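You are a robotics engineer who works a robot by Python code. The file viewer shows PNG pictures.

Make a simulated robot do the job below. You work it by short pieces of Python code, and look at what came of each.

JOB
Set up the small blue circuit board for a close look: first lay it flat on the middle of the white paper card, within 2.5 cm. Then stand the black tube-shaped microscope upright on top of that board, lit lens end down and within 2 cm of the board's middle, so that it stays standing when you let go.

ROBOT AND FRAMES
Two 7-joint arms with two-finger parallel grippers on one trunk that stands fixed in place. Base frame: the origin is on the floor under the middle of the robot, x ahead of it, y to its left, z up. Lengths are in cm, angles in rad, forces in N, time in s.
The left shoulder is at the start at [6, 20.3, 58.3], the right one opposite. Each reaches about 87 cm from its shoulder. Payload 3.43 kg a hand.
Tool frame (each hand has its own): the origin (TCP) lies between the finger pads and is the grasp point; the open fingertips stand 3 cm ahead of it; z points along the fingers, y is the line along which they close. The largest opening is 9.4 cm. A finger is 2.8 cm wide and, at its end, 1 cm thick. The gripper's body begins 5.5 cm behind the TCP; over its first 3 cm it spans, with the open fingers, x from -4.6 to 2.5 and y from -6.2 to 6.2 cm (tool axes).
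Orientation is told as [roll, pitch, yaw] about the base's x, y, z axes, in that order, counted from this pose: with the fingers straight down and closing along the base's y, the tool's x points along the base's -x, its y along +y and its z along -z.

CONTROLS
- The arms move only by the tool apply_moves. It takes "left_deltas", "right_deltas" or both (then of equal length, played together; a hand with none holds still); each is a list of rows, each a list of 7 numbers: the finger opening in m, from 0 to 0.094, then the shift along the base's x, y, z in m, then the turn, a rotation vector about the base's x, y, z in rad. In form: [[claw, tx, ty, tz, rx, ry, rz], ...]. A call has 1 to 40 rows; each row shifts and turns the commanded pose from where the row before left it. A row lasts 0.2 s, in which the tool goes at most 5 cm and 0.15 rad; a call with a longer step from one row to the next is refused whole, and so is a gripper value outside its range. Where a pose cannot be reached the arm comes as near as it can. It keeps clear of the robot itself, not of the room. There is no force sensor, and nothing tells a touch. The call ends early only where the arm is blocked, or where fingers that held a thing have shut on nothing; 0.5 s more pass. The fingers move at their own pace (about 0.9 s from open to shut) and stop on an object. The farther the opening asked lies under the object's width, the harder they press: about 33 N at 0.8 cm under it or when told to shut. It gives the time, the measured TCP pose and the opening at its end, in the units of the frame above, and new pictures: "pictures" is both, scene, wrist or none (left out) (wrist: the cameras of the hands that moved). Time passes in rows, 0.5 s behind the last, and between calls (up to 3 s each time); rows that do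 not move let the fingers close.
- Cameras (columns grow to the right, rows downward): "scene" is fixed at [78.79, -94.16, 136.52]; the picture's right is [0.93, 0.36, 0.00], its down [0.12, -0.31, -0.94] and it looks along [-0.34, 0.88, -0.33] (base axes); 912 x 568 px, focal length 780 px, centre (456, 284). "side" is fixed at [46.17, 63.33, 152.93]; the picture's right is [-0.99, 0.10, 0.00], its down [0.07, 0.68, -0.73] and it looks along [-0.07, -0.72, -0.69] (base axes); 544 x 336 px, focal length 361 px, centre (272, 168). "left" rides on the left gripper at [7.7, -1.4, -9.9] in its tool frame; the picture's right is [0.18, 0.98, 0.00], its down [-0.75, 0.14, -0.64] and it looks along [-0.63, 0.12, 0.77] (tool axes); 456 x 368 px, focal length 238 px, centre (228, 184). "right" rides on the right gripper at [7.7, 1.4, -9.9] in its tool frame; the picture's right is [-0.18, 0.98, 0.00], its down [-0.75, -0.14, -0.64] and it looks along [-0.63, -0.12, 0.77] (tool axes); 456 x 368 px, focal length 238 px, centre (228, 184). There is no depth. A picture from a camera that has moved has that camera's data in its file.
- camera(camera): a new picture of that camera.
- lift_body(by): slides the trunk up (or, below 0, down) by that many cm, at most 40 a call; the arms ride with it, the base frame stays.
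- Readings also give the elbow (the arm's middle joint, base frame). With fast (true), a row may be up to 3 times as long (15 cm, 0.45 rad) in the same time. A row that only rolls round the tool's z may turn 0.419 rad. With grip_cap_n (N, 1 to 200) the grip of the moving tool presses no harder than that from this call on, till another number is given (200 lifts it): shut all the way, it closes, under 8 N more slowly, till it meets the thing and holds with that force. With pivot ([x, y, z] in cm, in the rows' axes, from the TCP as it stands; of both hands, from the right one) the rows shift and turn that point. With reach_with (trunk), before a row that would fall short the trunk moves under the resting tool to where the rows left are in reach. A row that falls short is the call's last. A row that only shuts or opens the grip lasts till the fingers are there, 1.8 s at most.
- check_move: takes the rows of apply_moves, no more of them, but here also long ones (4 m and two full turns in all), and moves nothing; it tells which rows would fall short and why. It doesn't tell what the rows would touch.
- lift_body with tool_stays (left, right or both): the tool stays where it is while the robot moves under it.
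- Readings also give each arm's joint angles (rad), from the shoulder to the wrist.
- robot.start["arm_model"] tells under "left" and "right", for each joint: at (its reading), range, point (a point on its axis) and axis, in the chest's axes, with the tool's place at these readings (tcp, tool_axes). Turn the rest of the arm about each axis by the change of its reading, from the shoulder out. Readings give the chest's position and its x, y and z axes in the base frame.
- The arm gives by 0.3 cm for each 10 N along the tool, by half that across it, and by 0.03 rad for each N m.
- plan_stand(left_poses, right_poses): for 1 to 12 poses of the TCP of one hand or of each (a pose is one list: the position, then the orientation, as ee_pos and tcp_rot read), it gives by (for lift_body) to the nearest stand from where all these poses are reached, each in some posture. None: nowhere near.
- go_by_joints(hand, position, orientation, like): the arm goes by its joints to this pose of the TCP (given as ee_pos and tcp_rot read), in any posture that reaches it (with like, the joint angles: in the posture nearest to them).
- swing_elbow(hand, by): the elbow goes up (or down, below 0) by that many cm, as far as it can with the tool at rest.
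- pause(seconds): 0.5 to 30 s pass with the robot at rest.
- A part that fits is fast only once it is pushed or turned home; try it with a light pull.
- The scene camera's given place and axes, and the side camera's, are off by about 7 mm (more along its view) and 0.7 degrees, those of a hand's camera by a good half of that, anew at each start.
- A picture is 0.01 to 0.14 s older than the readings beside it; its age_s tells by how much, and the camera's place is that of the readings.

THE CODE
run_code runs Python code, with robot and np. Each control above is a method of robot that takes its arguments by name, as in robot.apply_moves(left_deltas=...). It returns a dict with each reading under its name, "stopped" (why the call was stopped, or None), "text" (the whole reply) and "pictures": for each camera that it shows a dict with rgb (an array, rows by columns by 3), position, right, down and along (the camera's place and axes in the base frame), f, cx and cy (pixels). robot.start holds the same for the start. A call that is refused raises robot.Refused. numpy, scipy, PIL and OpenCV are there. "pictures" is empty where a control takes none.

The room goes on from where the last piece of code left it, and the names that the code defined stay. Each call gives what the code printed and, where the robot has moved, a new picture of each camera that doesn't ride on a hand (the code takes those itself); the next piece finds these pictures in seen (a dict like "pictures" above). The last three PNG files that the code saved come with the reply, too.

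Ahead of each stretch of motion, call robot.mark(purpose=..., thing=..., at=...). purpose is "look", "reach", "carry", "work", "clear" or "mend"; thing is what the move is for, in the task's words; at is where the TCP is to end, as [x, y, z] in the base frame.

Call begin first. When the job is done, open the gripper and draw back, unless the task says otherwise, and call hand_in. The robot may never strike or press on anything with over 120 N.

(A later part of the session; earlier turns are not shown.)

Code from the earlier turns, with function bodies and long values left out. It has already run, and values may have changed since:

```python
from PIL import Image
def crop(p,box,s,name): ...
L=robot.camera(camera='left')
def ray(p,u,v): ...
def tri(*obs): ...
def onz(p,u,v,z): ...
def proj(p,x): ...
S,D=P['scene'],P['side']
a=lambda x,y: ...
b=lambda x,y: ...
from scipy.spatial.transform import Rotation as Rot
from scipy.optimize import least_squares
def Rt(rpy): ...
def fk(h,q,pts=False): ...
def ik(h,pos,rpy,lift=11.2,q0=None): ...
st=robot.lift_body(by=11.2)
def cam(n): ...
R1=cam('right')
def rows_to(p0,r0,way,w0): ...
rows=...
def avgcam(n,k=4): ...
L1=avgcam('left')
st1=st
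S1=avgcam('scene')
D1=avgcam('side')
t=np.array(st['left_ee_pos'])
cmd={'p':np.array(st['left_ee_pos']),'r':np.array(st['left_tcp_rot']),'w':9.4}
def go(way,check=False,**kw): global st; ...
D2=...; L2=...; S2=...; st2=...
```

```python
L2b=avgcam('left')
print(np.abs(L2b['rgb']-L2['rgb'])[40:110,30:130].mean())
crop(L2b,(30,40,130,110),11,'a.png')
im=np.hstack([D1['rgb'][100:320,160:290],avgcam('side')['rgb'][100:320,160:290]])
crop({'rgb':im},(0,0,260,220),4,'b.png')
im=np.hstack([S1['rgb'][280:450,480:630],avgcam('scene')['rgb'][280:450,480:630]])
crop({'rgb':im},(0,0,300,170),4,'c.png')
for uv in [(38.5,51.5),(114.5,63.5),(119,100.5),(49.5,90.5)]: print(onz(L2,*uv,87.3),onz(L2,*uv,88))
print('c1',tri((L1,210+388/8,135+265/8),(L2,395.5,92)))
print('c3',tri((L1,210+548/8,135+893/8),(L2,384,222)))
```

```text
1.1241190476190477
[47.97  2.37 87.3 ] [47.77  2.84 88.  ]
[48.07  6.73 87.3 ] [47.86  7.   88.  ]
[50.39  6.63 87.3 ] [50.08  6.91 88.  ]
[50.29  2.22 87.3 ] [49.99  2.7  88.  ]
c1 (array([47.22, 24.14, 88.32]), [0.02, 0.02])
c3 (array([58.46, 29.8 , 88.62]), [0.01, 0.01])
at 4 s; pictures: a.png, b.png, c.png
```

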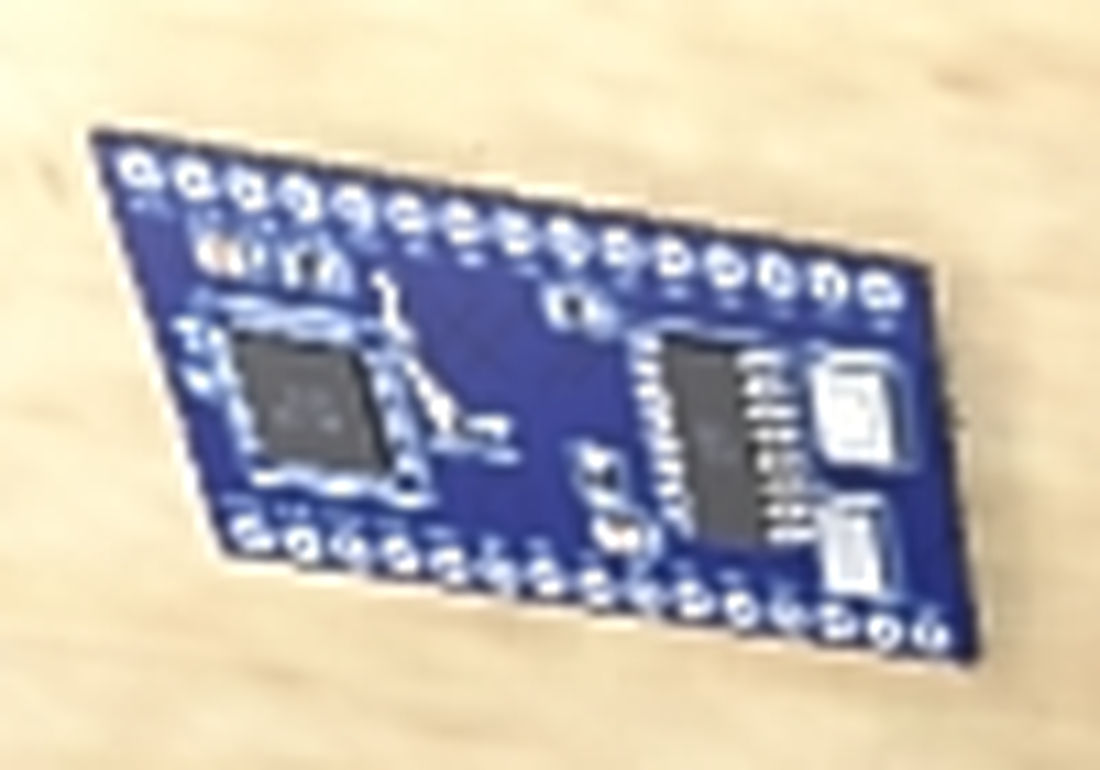

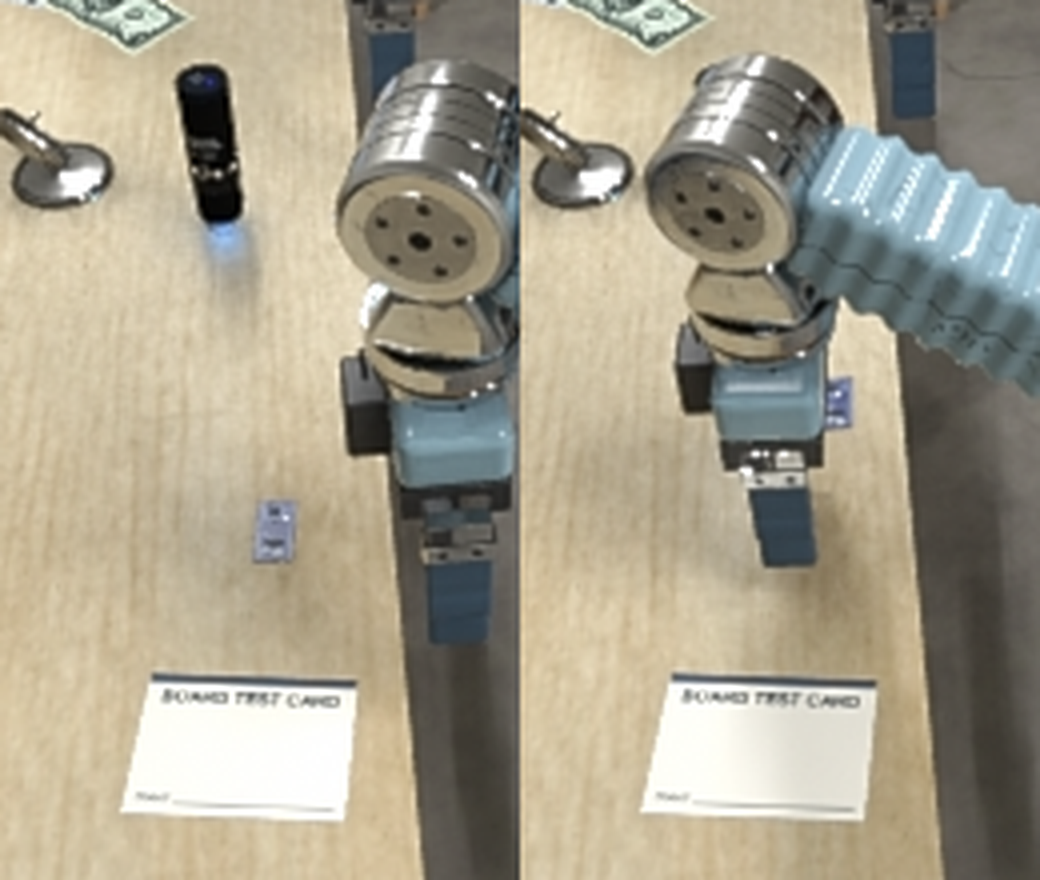

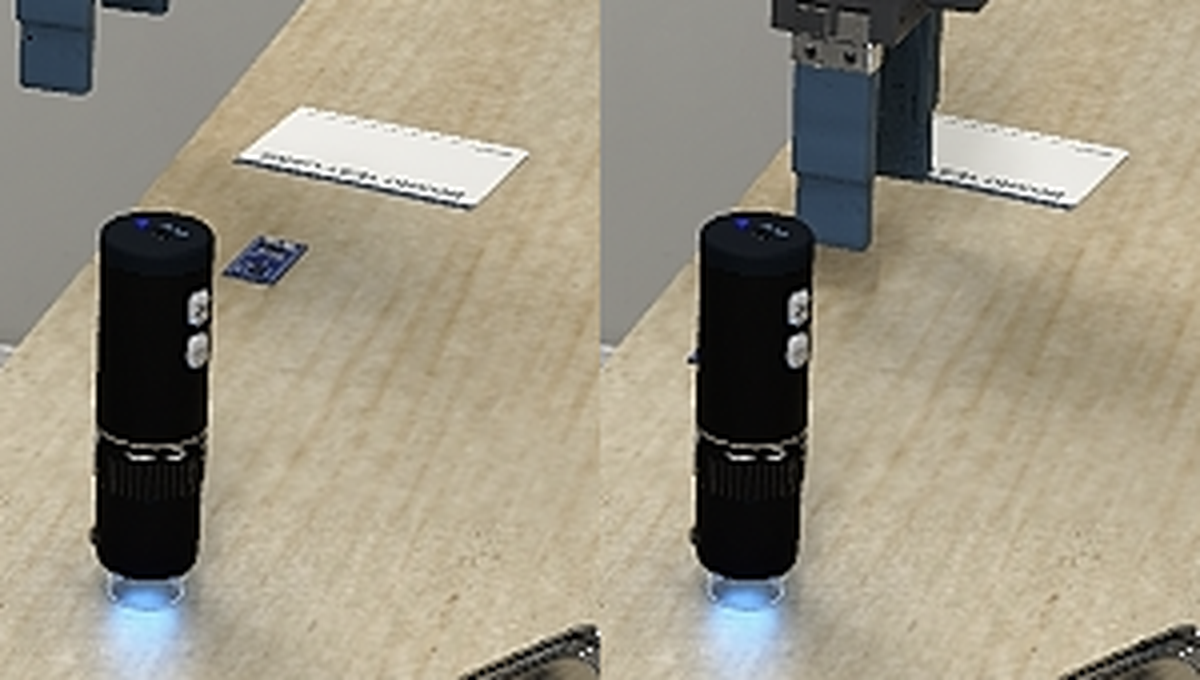

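```python
robot.mark(purpose='reach',thing='small blue circuit board',at=[48.9,4.8,92.8])
if go([([48.9,4.8,92.8],[0,0,-.04],6.4,4)]):
    L3=avgcam('left');st3=st;S3=avgcam('scene');D3=avgcam('side')
    crop(L3,(0,0,456,368),2,'a.png')
    crop(L3,(140,80,320,200),7,'b.png')
    print({a:b for a,b in L3.items() if a!='rgb'})
```

```text
cmd {'p': array([48.9,  4.8, 92.8]), 'r': array([ 0.  ,  0.  , -0.04]), 'w': 6.4} 
 {'stopped': None, 't': 5.4, 'left_ee_pos': [48.84, 4.7, 92.98], 'left_tcp_rot': [0.006, -0.003, -0.036], 'left_width': 6.41, 'left_joint angles': [-0.55, 0.562, 0.126, 0.836, -0.374, 1.944, 0.522], 'left_elbow': [23.96, 18.41, 98.88], 'chest position': [0.14, -0.04, 69.33]}
{'position': array([ 40.96,   3.61, 102.82]), 'right': array([-0.1478,  0.989 ,  0.005 ]), 'down': array([0.7555, 0.1097, 0.6459]), 'along': array([ 0.6382,  0.0993, -0.7635]), 'f': 238.4, 'cx': 228.0, 'cy': 184.0, 'age_s': 0.038}
at 5 s; pictures: scene, side, a.png, b.png
```

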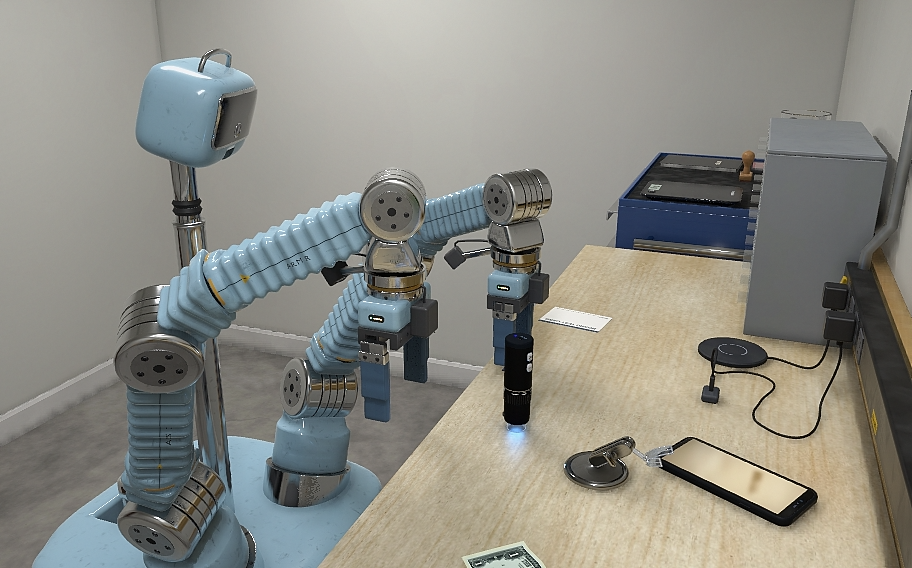

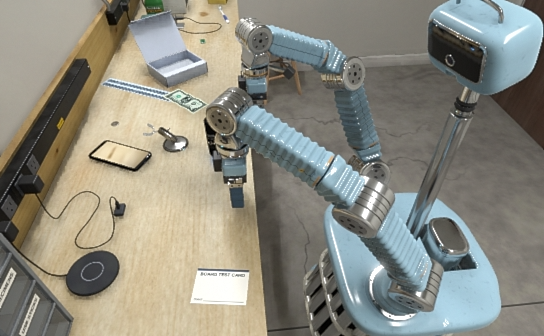

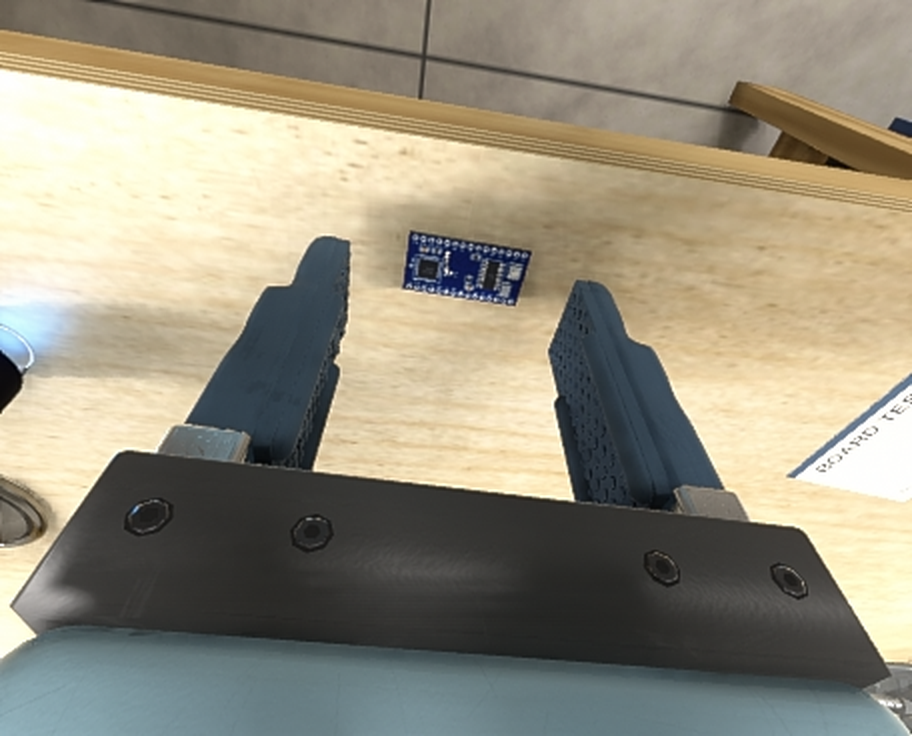

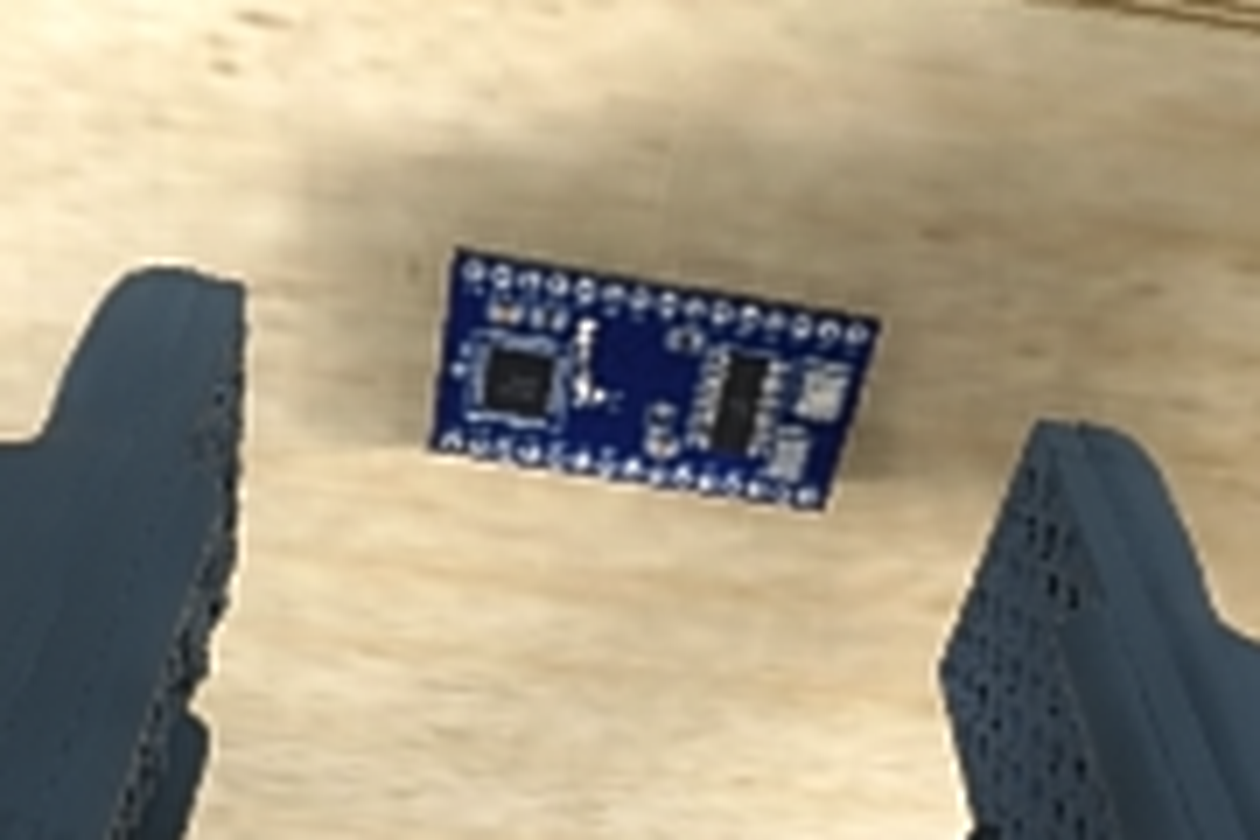

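```python
def corr(p,s,x):
    """hand cam corrected by x (tool frame offset, rotvec)"""
    R=Rt(s['left_tcp_rot']);q=dict(p);dR=R@Rot.from_rotvec(x[3:6]).as_matrix()@R.T
    q['position']=p['position']+R@x[:3]
    for k in('right','down','along'):q[k]=dR@p[k]
    return q
def tool2b(s,v): return np.array(s['left_ee_pos'])+Rt(s['left_tcp_rot'])@np.array(v,float)
def b2tool(s,v): return Rt(s['left_tcp_rot']).T@(np.array(v,float)-np.array(s['left_ee_pos']))
c3=lambda x,y:(140+x/7,80+y/7)
c2=lambda x,y:(30+x/11,40+y/11)
fing=[(L3,st3,1,-1,c3(244,287),1),(L3,st3,1,1,c3(1040,422),1),(L3,st3,-1,1,c3(940,668),1),(L3,st3,-1,-1,c3(228,600),.5),
      (L1,st1,1,1,(210+820/8,135+73/8),1),(L1,st1,-1,1,(210+688/8,135+350/8),1),(L1,st1,1,-1,(147.7,116),.7),(L1,st1,-1,-1,(149,157),.3)]
pts={'b1':[(L2,st2,c2(90,135)),(L3,st3,c3(455,252))],'b4':[(L2,st2,c2(930,270)),(L3,st3,c3(881,322))],'b3':[(L2,st2,c2(975,665)),(L3,st3,c3(825,513))],'b2':[(L2,st2,c2(218,553)),(L3,st3,c3(428,450))],
 'h1':[(L2,st2,c2(140,168)),(L3,st3,c3(474,271))],'h2':[(L2,st2,c2(880,291)),(L3,st3,c3(857,334))],'h3':[(L2,st2,c2(931,636)),(L3,st3,c3(806,494))],'h4':[(L2,st2,c2(254,533)),(L3,st3,c3(452,440))],
 'c1':[(L1,st1,(210+388/8,135+265/8)),(L2,st2,(395.5,92))],'c3':[(L1,st1,(210+548/8,135+893/8)),(L2,st2,(384,222))],'c2':[(L1,st1,(210+108/8,135+797/8)),(L3,st3,(393.5,238))]}
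names=list(pts)
def res(x):
    r=list(x[:3]/0.35)+list(x[3:6]/0.007)+[x[6]/0.1,(x[7]-1.4)/0.15]
    for p,s,sx,sy,uv,w in fing:
        r+=list(w*(proj(corr(p,s,x),tool2b(s,[sx*x[7],sy*(s['left_width']/2+x[6]),3]))-uv)/0.7)
    for i,n in enumerate(names):
        X=np.r_[x[10+2*i:12+2*i],x[8]+(0.03 if n[0]=='c' else x[9])]
        for p,s,uv in pts[n]: r+=list((proj(corr(p,s,x),X)-uv)/0.8)
    r.append((x[9]-0.17)/0.05)
    return np.array(r)
x0=np.r_[np.zeros(7),1.4,88,0.17,np.concatenate([onz(pts[n][0][0],*pts[n][0][2],88)[:2] for n in names])]
sol=least_squares(res,x0);x=sol.x;XC=x[:6].copy()
sd=np.sqrt(np.diag(np.linalg.inv(sol.jac.T@sol.jac)))
print(x[:10].round(3),sd[:10].round(3));print(sol.fun.round(1))
for i,n in enumerate(names):print(n,x[10+2*i:12+2*i].round(2),tri(*[(corr(p,s,XC),*uv) for p,s,uv in pts[n]]),tri(*[(p,*uv) for p,s,uv in pts[n]]))
for p,s in[(L1,st1),(L2,st2),(L3,st3)]:print(b2tool(s,p['position']).round(2))
crop(S2,(510,290,590,360),12,'a.png')
for sx in(-1.3,1.3): print(proj(S2,tool2b(st2,[sx,-4.2,3])),proj(D2,tool2b(st2,[sx,4.2,3])))
crop(D2,(200,205,260,260),14,'b.png')
```

```text
[-1.170e-01 -8.700e-02  4.670e-01  1.000e-03  0.000e+00  8.000e-03
  1.090e-01  1.380e+00  8.792e+01  1.540e-01] [0.123 0.074 0.179 0.004 0.005 0.003 0.056 0.029 0.183 0.046]
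[-0.3 -0.2  1.3  0.1  0.   1.2  1.1 -0.1 -0.3  1.  -0.3 -0.1  0.1  1.6
  0.4 -2.7 -0.  -1.5  0.  -0.1  0.3  0.3  0.2  0.3  0.1 -0.4 -0.2  0.5
 -0.4 -0.3  0.5  0.6  0.1 -0.  -0.2 -0.1  0.1 -0.3 -0.1  0.3  0.1 -0.1
 -0.1  0.1  0.3 -0.2 -0.3  0.1 -0.  -0.4  0.   0.5  0.  -0.3 -0.   0.5
 -0.3  0.4  0.2 -0.2  1.   0.1 -0.8 -0.3  0.3  0.2 -0.3 -0.4 -0.3]
b1 [47.68  3.03] (array([47.67,  3.04, 88.07]), [0.02, 0.02]) (array([47.61,  3.18, 88.52]), [0.06, 0.06])
b4 [47.82  7.05] (array([47.84,  7.04, 87.98]), [0.01, 0.01]) (array([47.74,  7.19, 88.45]), [0.05, 0.05])
b3 [49.91  6.95] (array([49.9 ,  6.96, 88.1 ]), [0.0, 0.0]) (array([49.8 ,  7.13, 88.56]), [0.03, 0.03])
b2 [49.76  2.93] (array([49.75,  2.93, 88.07]), [0.02, 0.02]) (array([49.7 ,  3.1 , 88.51]), [0.05, 0.05])
h1 [47.81  3.22] (array([47.81,  3.23, 88.08]), [0.01, 0.01]) (array([47.75,  3.37, 88.53]), [0.04, 0.04])
h2 [47.95  6.81] (array([47.94,  6.81, 88.11]), [0.01, 0.01]) (array([47.84,  6.97, 88.57]), [0.05, 0.05])
h3 [49.75  6.73] (array([49.76,  6.73, 88.05]), [0.02, 0.02]) (array([49.67,  6.9 , 88.51]), [0.06, 0.06])
h4 [49.62  3.16] (array([49.62,  3.16, 88.05]), [0.02, 0.02]) (array([49.56,  3.32, 88.5 ]), [0.05, 0.05])
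c1 [47.37 23.91] (array([47.39, 23.95, 87.88]), [0.01, 0.01]) (array([47.22, 24.14, 88.32]), [0.02, 0.02])
c3 [58.87 29.71] (array([58.61, 29.48, 88.19]), [0.03, 0.03]) (array([58.46, 29.8 , 88.62]), [0.01, 0.01])
c2 [57.74 22.32] (array([57.69, 22.28, 88.  ]), [0.02, 0.02]) (array([57.49, 22.56, 88.48]), [0.01, 0.01])
[ 7.75 -1.38 -9.95]
[ 7.82 -1.5  -9.89]
[ 7.81 -1.31 -9.87]
[544.74547539 337.17075785] [218.13603999 241.2698168 ]
[528.17540148 334.36467572] [230.68259682 240.85079972]
at 5 s; pictures: a.png, b.png
```

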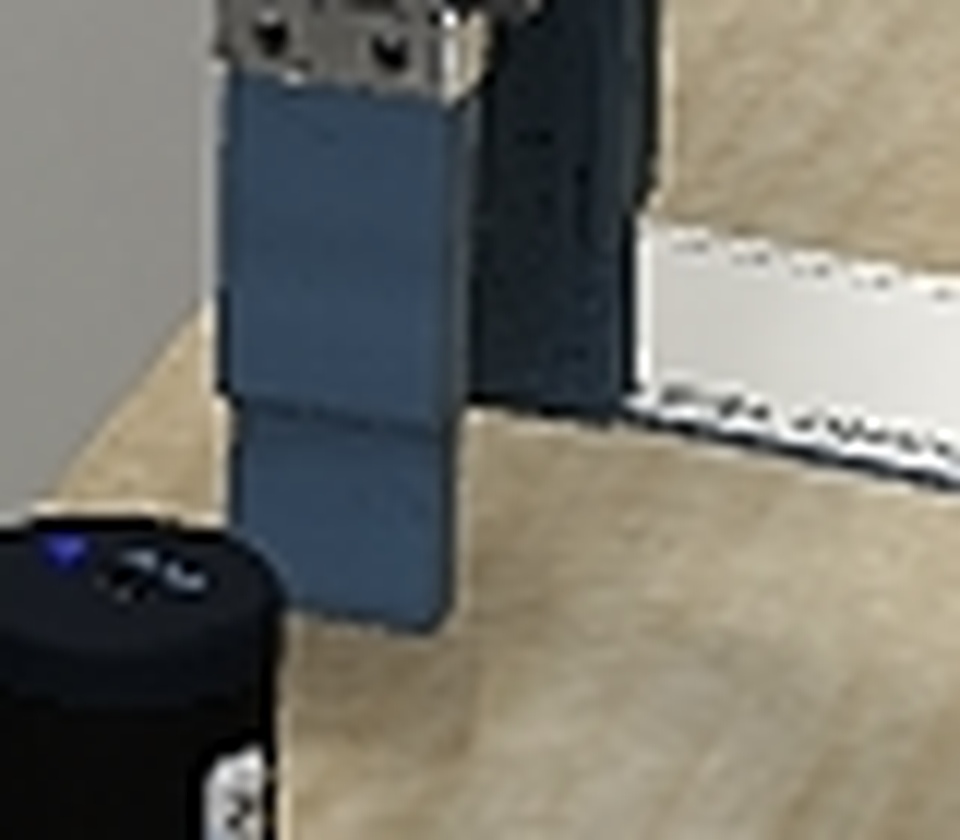

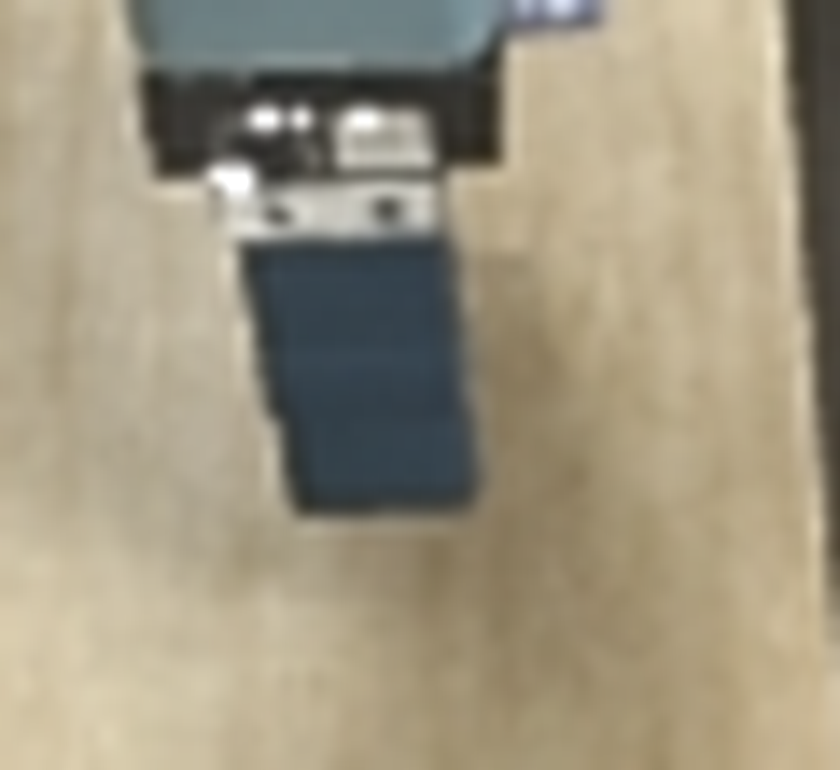

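```python
robot.mark(purpose='reach',thing='small blue circuit board',at=[48.8,5.0,90.95])
if go([([48.85,5.07,91.3],[-.006,.003,-.044],5.4,2),([48.85,5.07,90.75],[-.006,.003,-.044],5.0,2)]):
    L4=avgcam('left');st4=st
    crop(L4,(140,80,320,200),7,'b.png')
    print({a:b for a,b in L4.items() if a!='rgb'})
```

```text
cmd {'p': array([48.85,  5.07, 90.75]), 'r': array([-0.006,  0.003, -0.044]), 'w': 5.0} 
 {'stopped': None, 't': 6.5, 'left_ee_pos': [48.85, 5.11, 90.98], 'left_tcp_rot': [-0.004, 0.003, -0.046], 'left_width': 5.01, 'left_joint angles': [-0.522, 0.518, 0.129, 0.962, -0.353, 1.861, 0.525], 'left_elbow': [23.3, 20.11, 98.93], 'chest position': [0.13, -0.05, 69.33]}
{'position': array([ 41.07,   3.98, 100.98]), 'right': array([-0.137 ,  0.9905, -0.0059]), 'down': array([0.7621, 0.1092, 0.6381]), 'along': array([ 0.6328,  0.0829, -0.7699]), 'f': 238.4, 'cx': 228.0, 'cy': 184.0, 'age_s': 0.026}
at 6 s; pictures: scene, side, b.png
```

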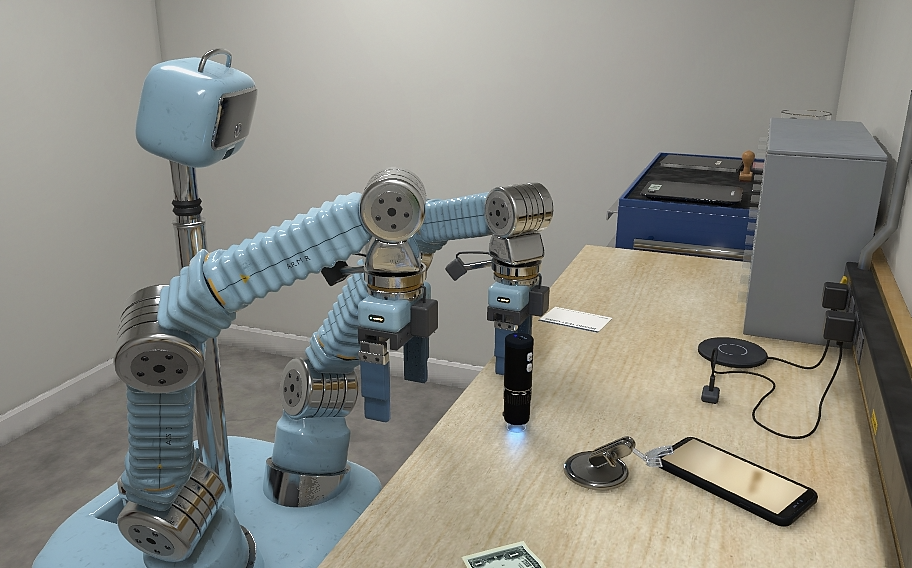

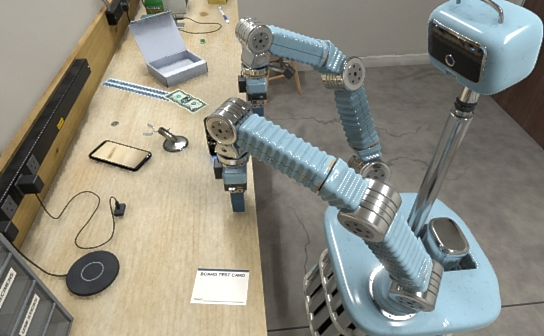

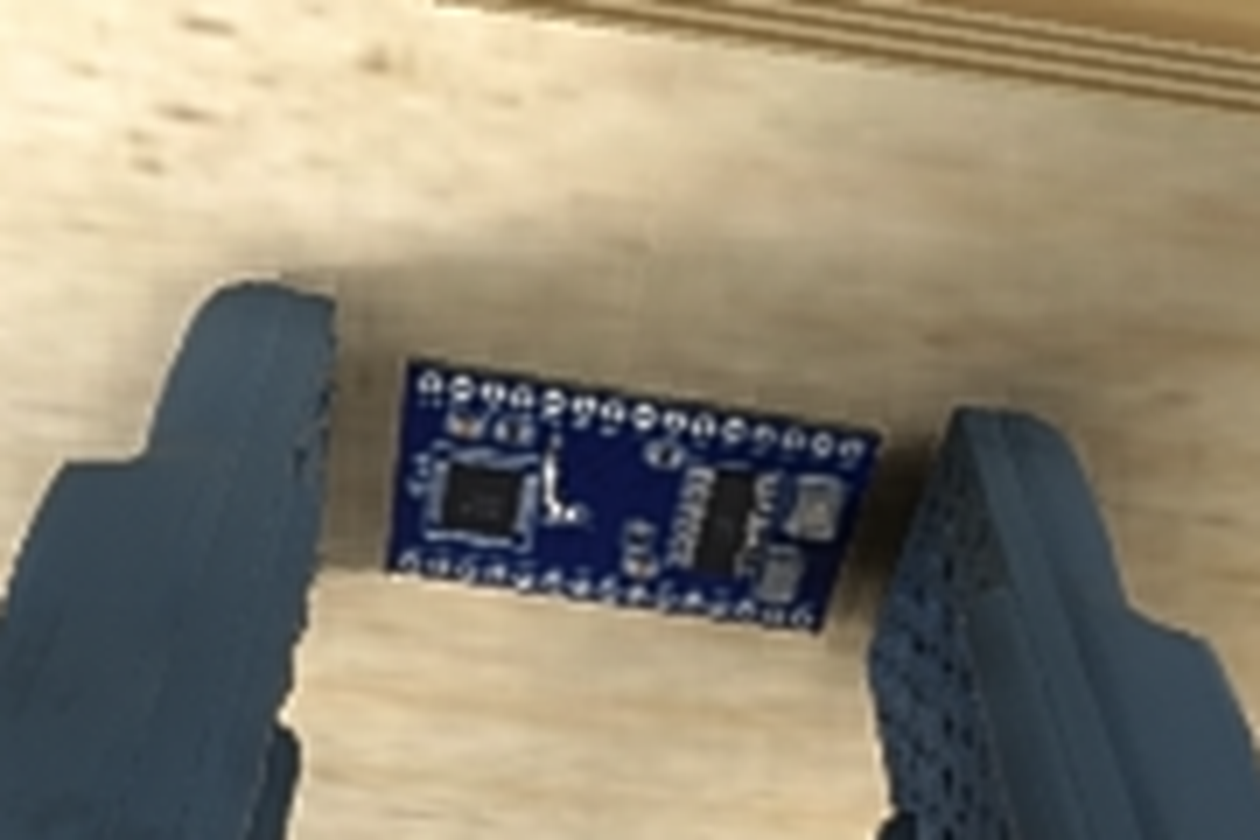

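```python
robot.mark(purpose='reach',thing='small blue circuit board',at=[48.8,5.0,90.9])
if go([([48.85,5.05,90.66],[-.004,.002,-.044],4.5,1),([48.85,5.05,90.66],[-.004,.002,-.044],3.2,1),([48.85,5.05,90.66],[-.004,.002,-.044],3.2,1)],grip_cap_n=12):
    L5=avgcam('left');st5=st
    crop(L5,(140,80,320,200),7,'b.png')
    print({a:b for a,b in L5.items() if a!='rgb'})
```

```text
cmd {'p': array([48.85,  5.05, 90.66]), 'r': array([-0.004,  0.002, -0.044]), 'w': 3.2} 
 {'stopped': None, 't': 7.9, 'left_ee_pos': [48.85, 5.11, 90.96], 'left_tcp_rot': [0.001, 0.001, -0.045], 'left_width': 3.93, 'left_joint angles': [-0.524, 0.518, 0.127, 0.965, -0.358, 1.859, 0.527], 'left_elbow': [23.35, 19.88, 99.63], 'chest position': [0.13, -0.05, 69.33]}
{'position': array([ 40.98,   4.  , 101.01]), 'right': array([-1.406e-01,  9.900e-01, -2.000e-04]), 'down': array([0.7591, 0.108 , 0.642 ]), 'along': array([ 0.6356,  0.09  , -0.7667]), 'f': 238.4, 'cx': 228.0, 'cy': 184.0, 'age_s': 0.048}
at 8 s; pictures: scene, side, b.png
```

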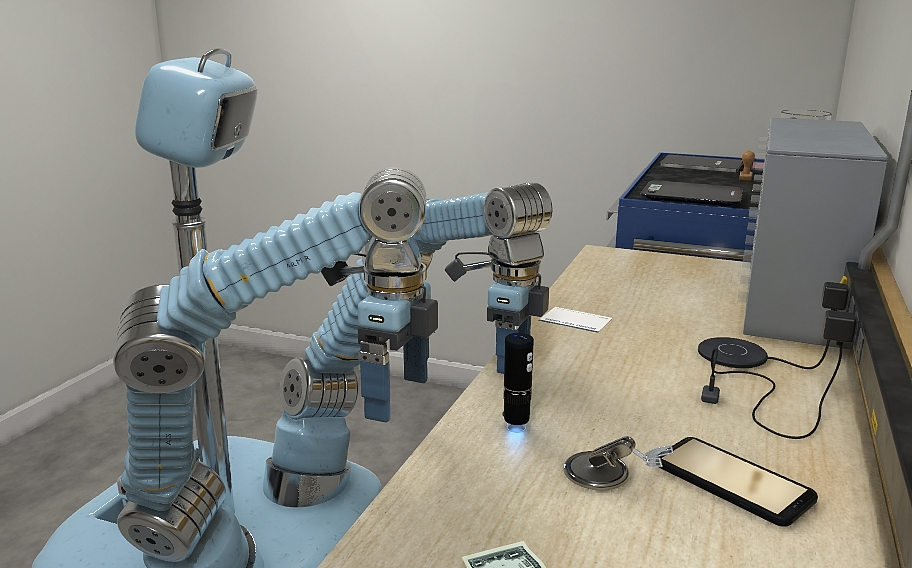

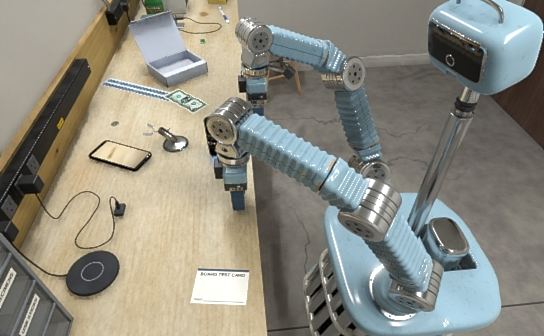

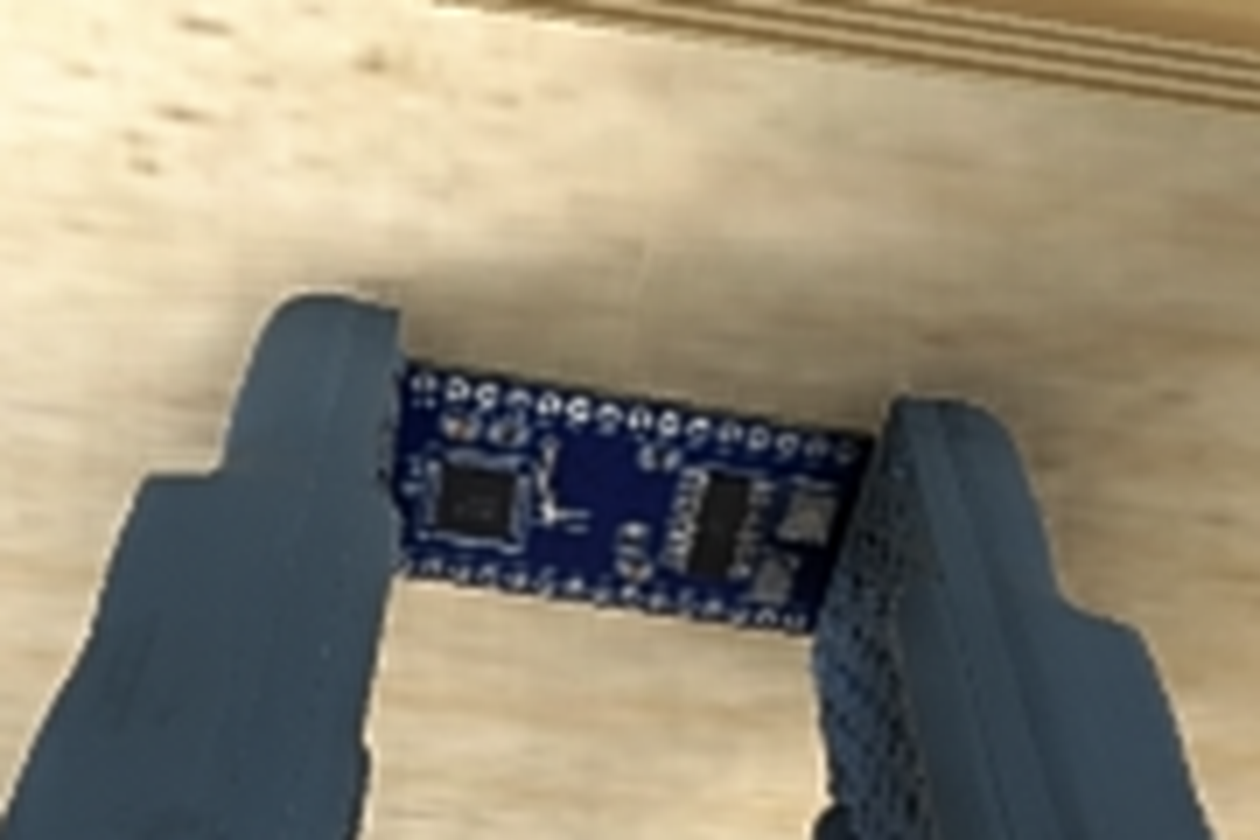

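```python
robot.mark(purpose='carry',thing='small blue circuit board',at=[53.0,26.8,92.1])
r=[-.004,.002,-.044]
if go([([48.85,5.05,91.3],r,3.2,1),([48.9,5.4,92.5],r,3.2,1),([49.3,7.5,93.1],[-.004,.002,-.05],3.2,1),([52.0,22,92.6],[-.004,.002,-.12],3.2,5),([52.7,25.5,92.2],[-.004,.002,-.14],3.2,2),([53.0,26.75,91.9],[-.004,.002,-.15],3.2,1)]):
    L6=avgcam('left');st6=st
    crop(L6,(0,0,456,368),2,'a.png')
    crop(L6,(140,80,320,200),7,'b.png')
```

```text
cmd {'p': array([53.  , 26.75, 91.9 ]), 'r': array([-0.004,  0.002, -0.15 ]), 'w': 3.2} 
 {'stopped': None, 't': 11.2, 'left_ee_pos': [52.9, 26.8, 92.07], 'left_tcp_rot': [-0.001, 0.005, -0.145], 'left_width': 3.93, 'left_joint angles': [-0.161, 0.478, 0.052, 0.744, -0.396, 1.969, -0.082], 'left_elbow': [24.84, 27.25, 97.67], 'chest position': [0.14, -0.01, 69.33]}
at 11 s; pictures: scene, side, a.png, b.png
```

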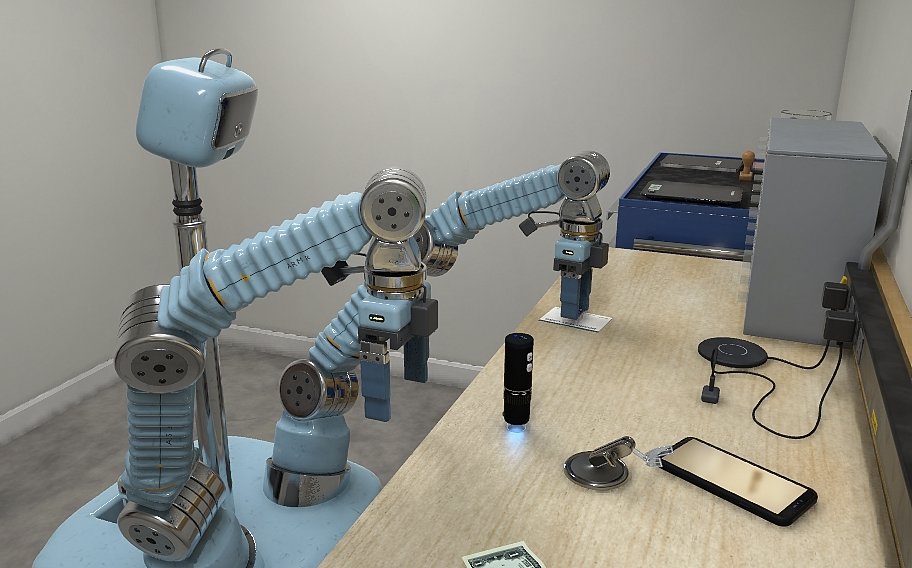

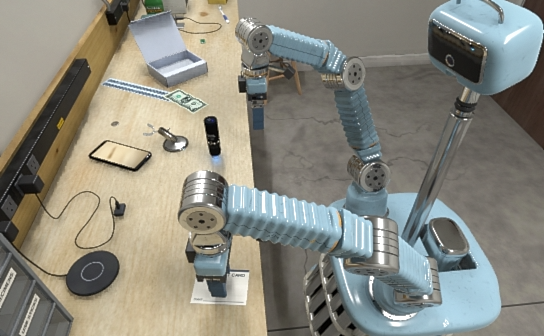

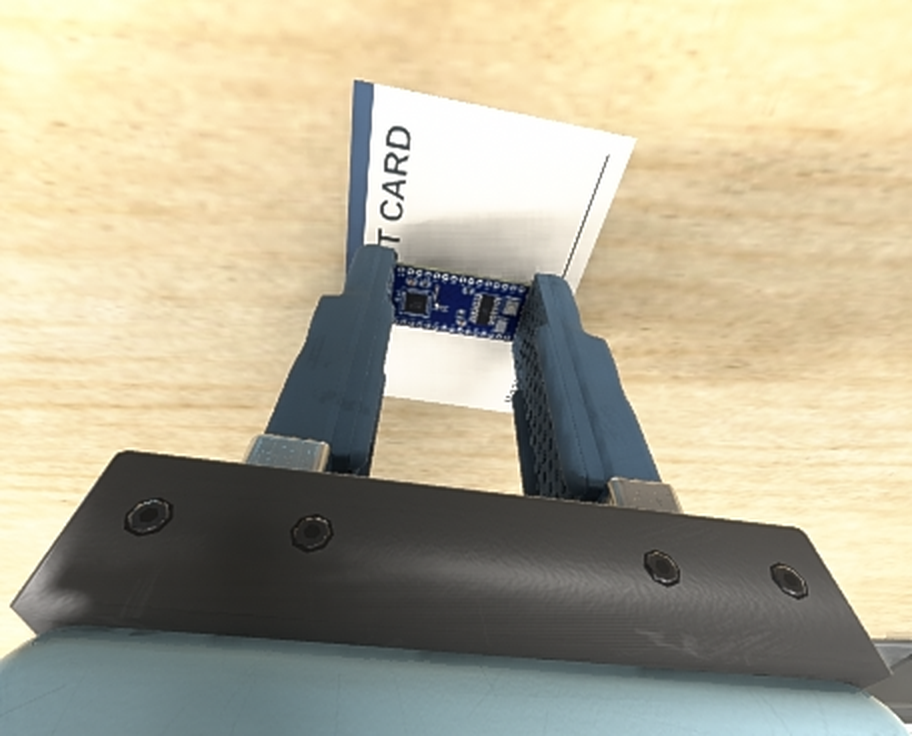

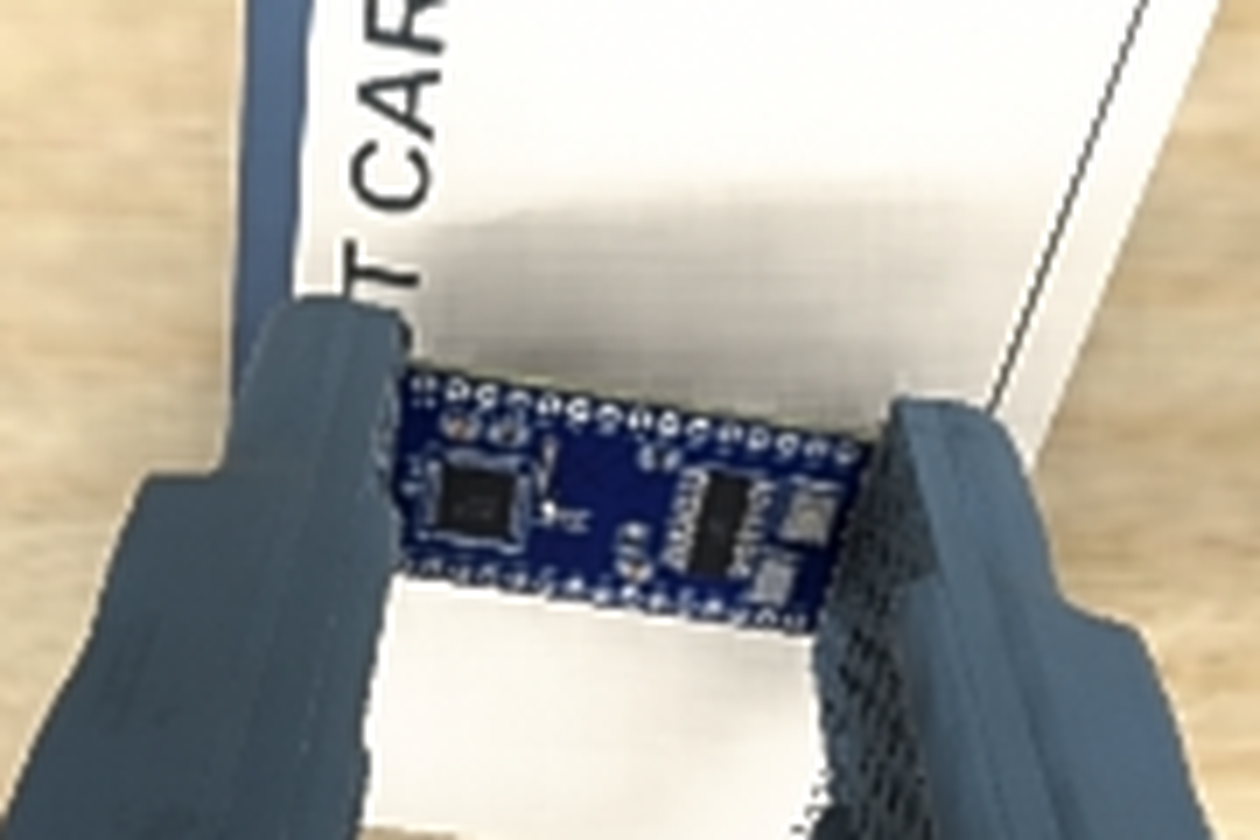

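```python
C6=corr(L6,st6,XC)
k1=onz(C6,177.3,39.7,88.03);k4=onz(C6,318.2,69,88.03);kf=onz(C6,225,202.5,88.03)
e=(k4-k1)/np.linalg.norm(k4-k1);n=np.array([e[1],-e[0],0]);CARD=(k1+k4)/2+n*((kf-k1)@n)/2
print(k1,k4,kf,CARD)
assert np.linalg.norm(CARD[:2]-[52.95,26.8])<0.5
robot.mark(purpose='carry',thing='small blue circuit board',at=[53.0,26.8,91.05])
r=[-.003,0.0,-.15]
if go([([53.05,26.75,91.2],r,3.2,1),([53.05,26.75,90.86],r,3.2,2)]):
    L7=avgcam('left');st7=st
    crop(L7,(140,80,320,200),7,'a.png')
    if st['left_ee_pos'][2]<91.17:
        robot.mark(purpose='clear',thing='small blue circuit board',at=[52.9,26.8,93.2])
        go([([53.05,26.75,90.86],r,4.9,1),([53.05,26.75,91.7],[0,-.02,-.15],5.1,1),([52.9,26.75,93.0],[0,-.1,-.15],5.6,1)])
        L8=avgcam('left');st8=st
        crop(L8,(140,40,320,200),6,'b.png')
```

```text
[47.26 23.88 88.03] [48.37 31.27 88.03] [58.44 26.53 88.03] [53.08703893 26.78312406 88.03      ]
cmd {'p': array([53.05, 26.75, 90.86]), 'r': array([-0.003,  0.   , -0.15 ]), 'w': 3.2} 
 {'stopped': None, 't': 12.0, 'left_ee_pos': [53.11, 26.73, 91.03], 'left_tcp_rot': [-0.003, 0.005, -0.145], 'left_width': 3.93, 'left_joint angles': [-0.15, 0.459, 0.054, 0.812, -0.389, 1.92, -0.07], 'left_elbow': [24.28, 27.57, 97.81], 'chest position': [0.14, -0.0, 69.33]}
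cmd {'p': array([52.9 , 26.75, 93.  ]), 'r': array([ 0.  , -0.1 , -0.15]), 'w': 5.6} 
 {'stopped': None, 't': 13.7, 'left_ee_pos': [52.94, 26.83, 93.24], 'left_tcp_rot': [0.001, -0.099, -0.142], 'left_width': 5.66, 'left_joint angles': [-0.162, 0.401, 0.061, 0.838, -0.393, 1.854, -0.063], 'left_elbow': [22.63, 27.65, 98.87], 'chest position': [0.14, -0.0, 69.33]}
at 14 s; pictures: scene, side, a.png, b.png
```

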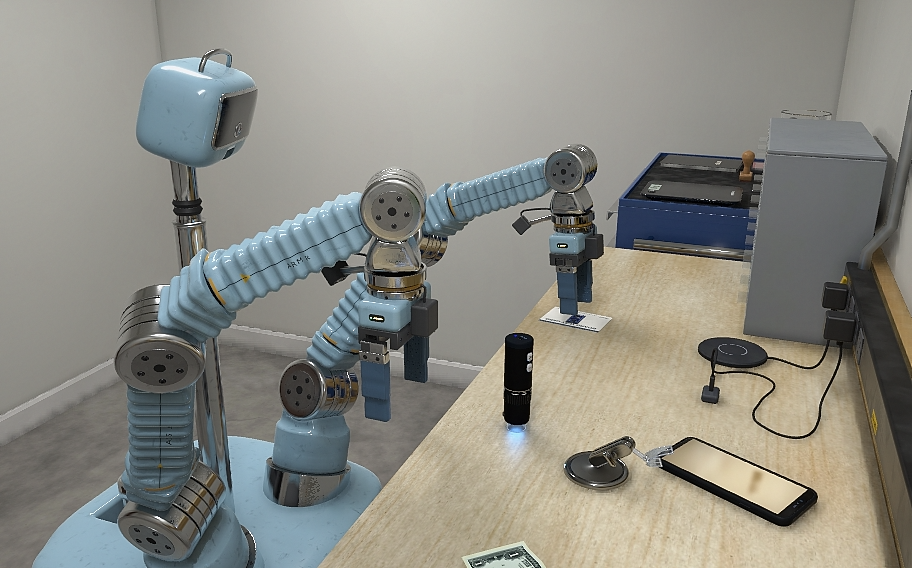

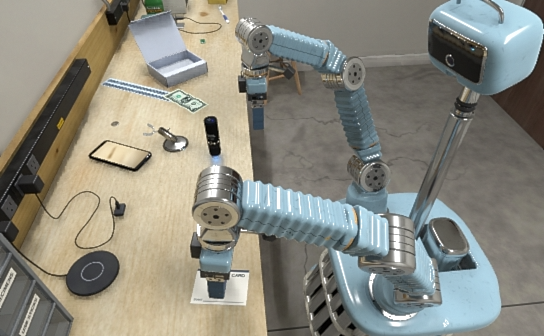

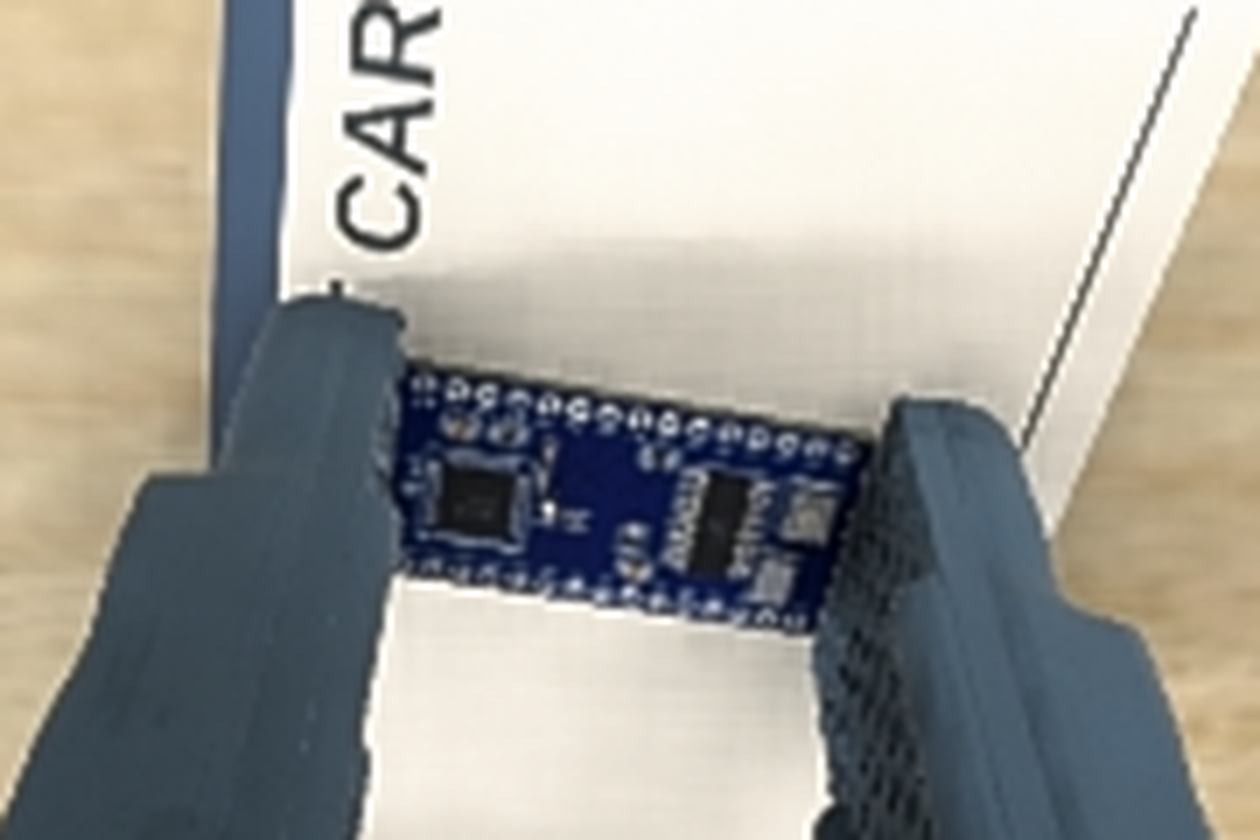

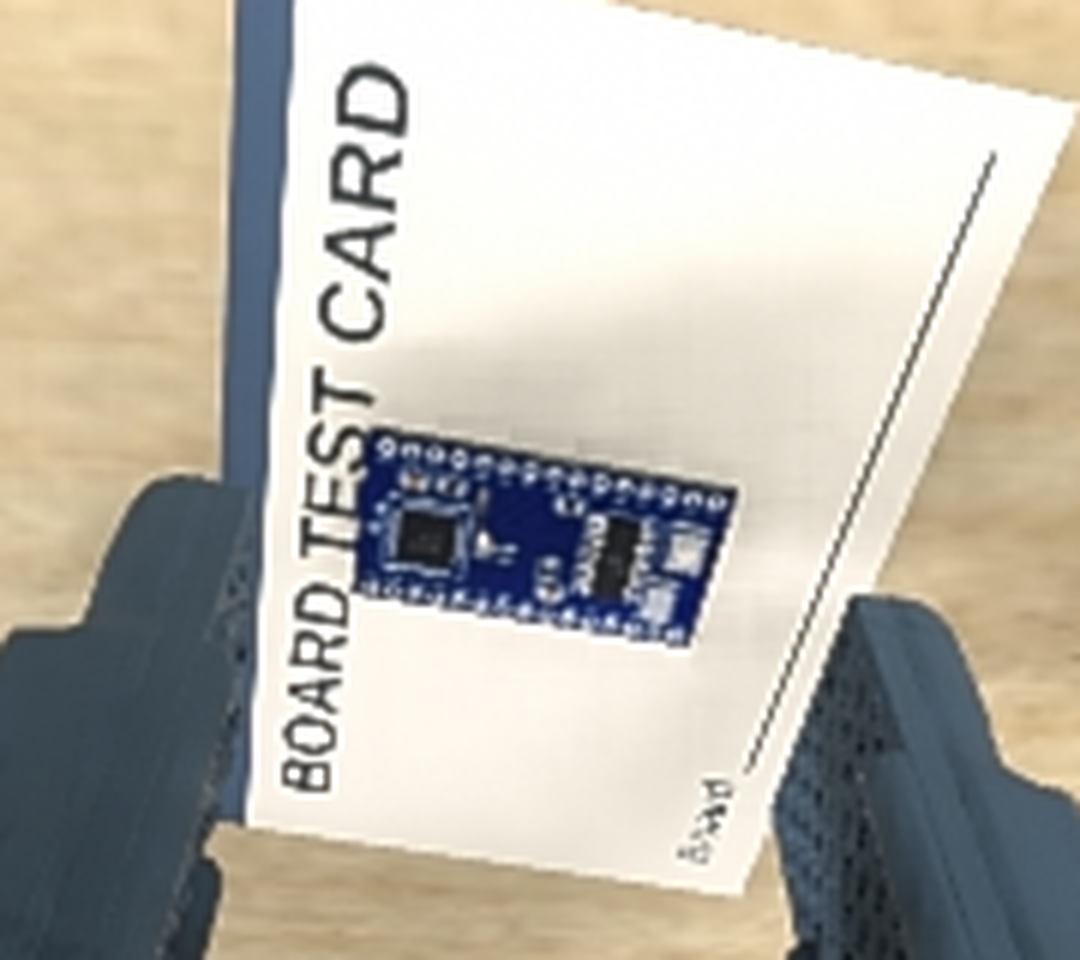

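```python
import cv2
C8=corr(L8,st8,XC)
c8=lambda x,y:(140+x/6,40+y/6)
bc=np.array([onz(C8,*c8(*uv),88.18) for uv in [(368,430),(741,492),(689,648),(352,593)]]);print(bc,bc.mean(0))
BOARD=bc.mean(0)
def rect(p,c,yaw,z,w=5,h=3,s=200):
    u,v=np.meshgrid((np.arange(int(w*s))+.5)/s-w/2,(np.arange(int(h*s))+.5)/s-h/2)
    X=np.stack([c[0]+v*np.cos(yaw)-u*np.sin(yaw),c[1]+v*np.sin(yaw)+u*np.cos(yaw),np.full_like(u,z)],-1)-p['position']
    zz=X@p['along'];mu=p['cx']+p['f']*(X@p['right'])/zz-.5;mv=p['cy']+p['f']*(X@p['down'])/zz-.5
    return np.clip(cv2.remap(np.asarray(p['rgb'],np.float32),mu.astype('f4'),mv.astype('f4'),cv2.INTER_CUBIC),0,255).astype('uint8')
Image.fromarray(np.vstack([rect(corr(L2,st2,XC),[48.79,4.99],-.04,88.07,h=2.5),rect(corr(L3,st3,XC),[48.79,4.99],-.04,88.07,h=2.5),rect(C8,BOARD,-.15,88.18,h=2.5)])).save('a.png')
def calib(p,obs):
    def mk(x):
        q=dict(p);dR=Rot.from_rotvec(x[3:]).as_matrix();q['position']=p['position']+x[:3]
        for k in('right','down','along'):q[k]=dR@p[k]
        return q
    r=least_squares(lambda x:np.r_[x[:3]/0.9,x[3:]/0.012,np.concatenate([(proj(mk(x),X)-uv)/0.6 for X,uv in obs])],np.zeros(6));print(r.x.round(3),r.fun.round(1));return mk(r.x)
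K=[[47.3,23.89,88.03],[57.8,22.3,88.03],[58.9,29.68,88.03],[48.39,31.27,88.03]]
rt=np.array(st['right_ee_pos'])
SC=calib(S,[(K[0],a(410,183)[1:]),(K[1],a(770,254)[1:]),(K[2],a(853,167)[1:]),(K[3],a(510,100)[1:]),(tool2b(st2,[-1.3,-4.0,3]),(510+440/12,290+635/12)),(rt+[0,-5.5,-3],(376.5,420.5))])
DC=calib(D,[(K[0],b(447,850)[1:]),(K[1],b(191,842)[1:]),(K[2],b(152,1015)[1:]),(K[3],b(429,1025)[1:]),(tool2b(st2,[0,4.1,3]),(200+385/14,205+516/14))])
mt=tri((SC,*a(298,290)[1:]),(DC,*b(252,100)[1:]));mb=tri((SC,*a(278,832)[1:]),(DC,*b(282,292)[1:]));print(mt,mb,onz(SC,*a(278,832)[1:],88))
print('ring from L3',onz(corr(L3,st3,XC),17.5,178,88))
S8=avgcam('scene',6);crop(S8,(485,325,555,445),9,'b.png')
crop(L3,(0,130,70,230),9,'c.png')
```

```text
[[51.86 24.9  88.18]
 [52.43 28.9  88.18]
 [54.53 28.57 88.18]
 [53.92 24.61 88.18]] [53.185 26.745 88.18 ]
[-0.015 -0.398  0.354  0.005  0.002  0.001] [-0.  -0.4  0.4  0.4  0.2  0.1 -1.1 -0.1 -0.7  0.5  1.7  0.   0.1  0.1
 -0.3 -0.8  0.2  0.2]
[ 0.138  0.215  0.501 -0.003 -0.006 -0.001] [ 0.2  0.2  0.6 -0.2 -0.5 -0.1  0.5  0.1 -0.3 -0.7 -0.1 -0.3  0.5  0.5
 -0.6  0.4]
(array([ 54.65, -12.06, 100.27]), [0.07, 0.07]) (array([ 54.48, -11.58,  87.79]), [0.01, 0.01]) [ 54.59 -11.94  88.  ]
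ring from L3 [ 54.69 -10.83  88.  ]
at 14 s; pictures: a.png, b.png, c.png
```

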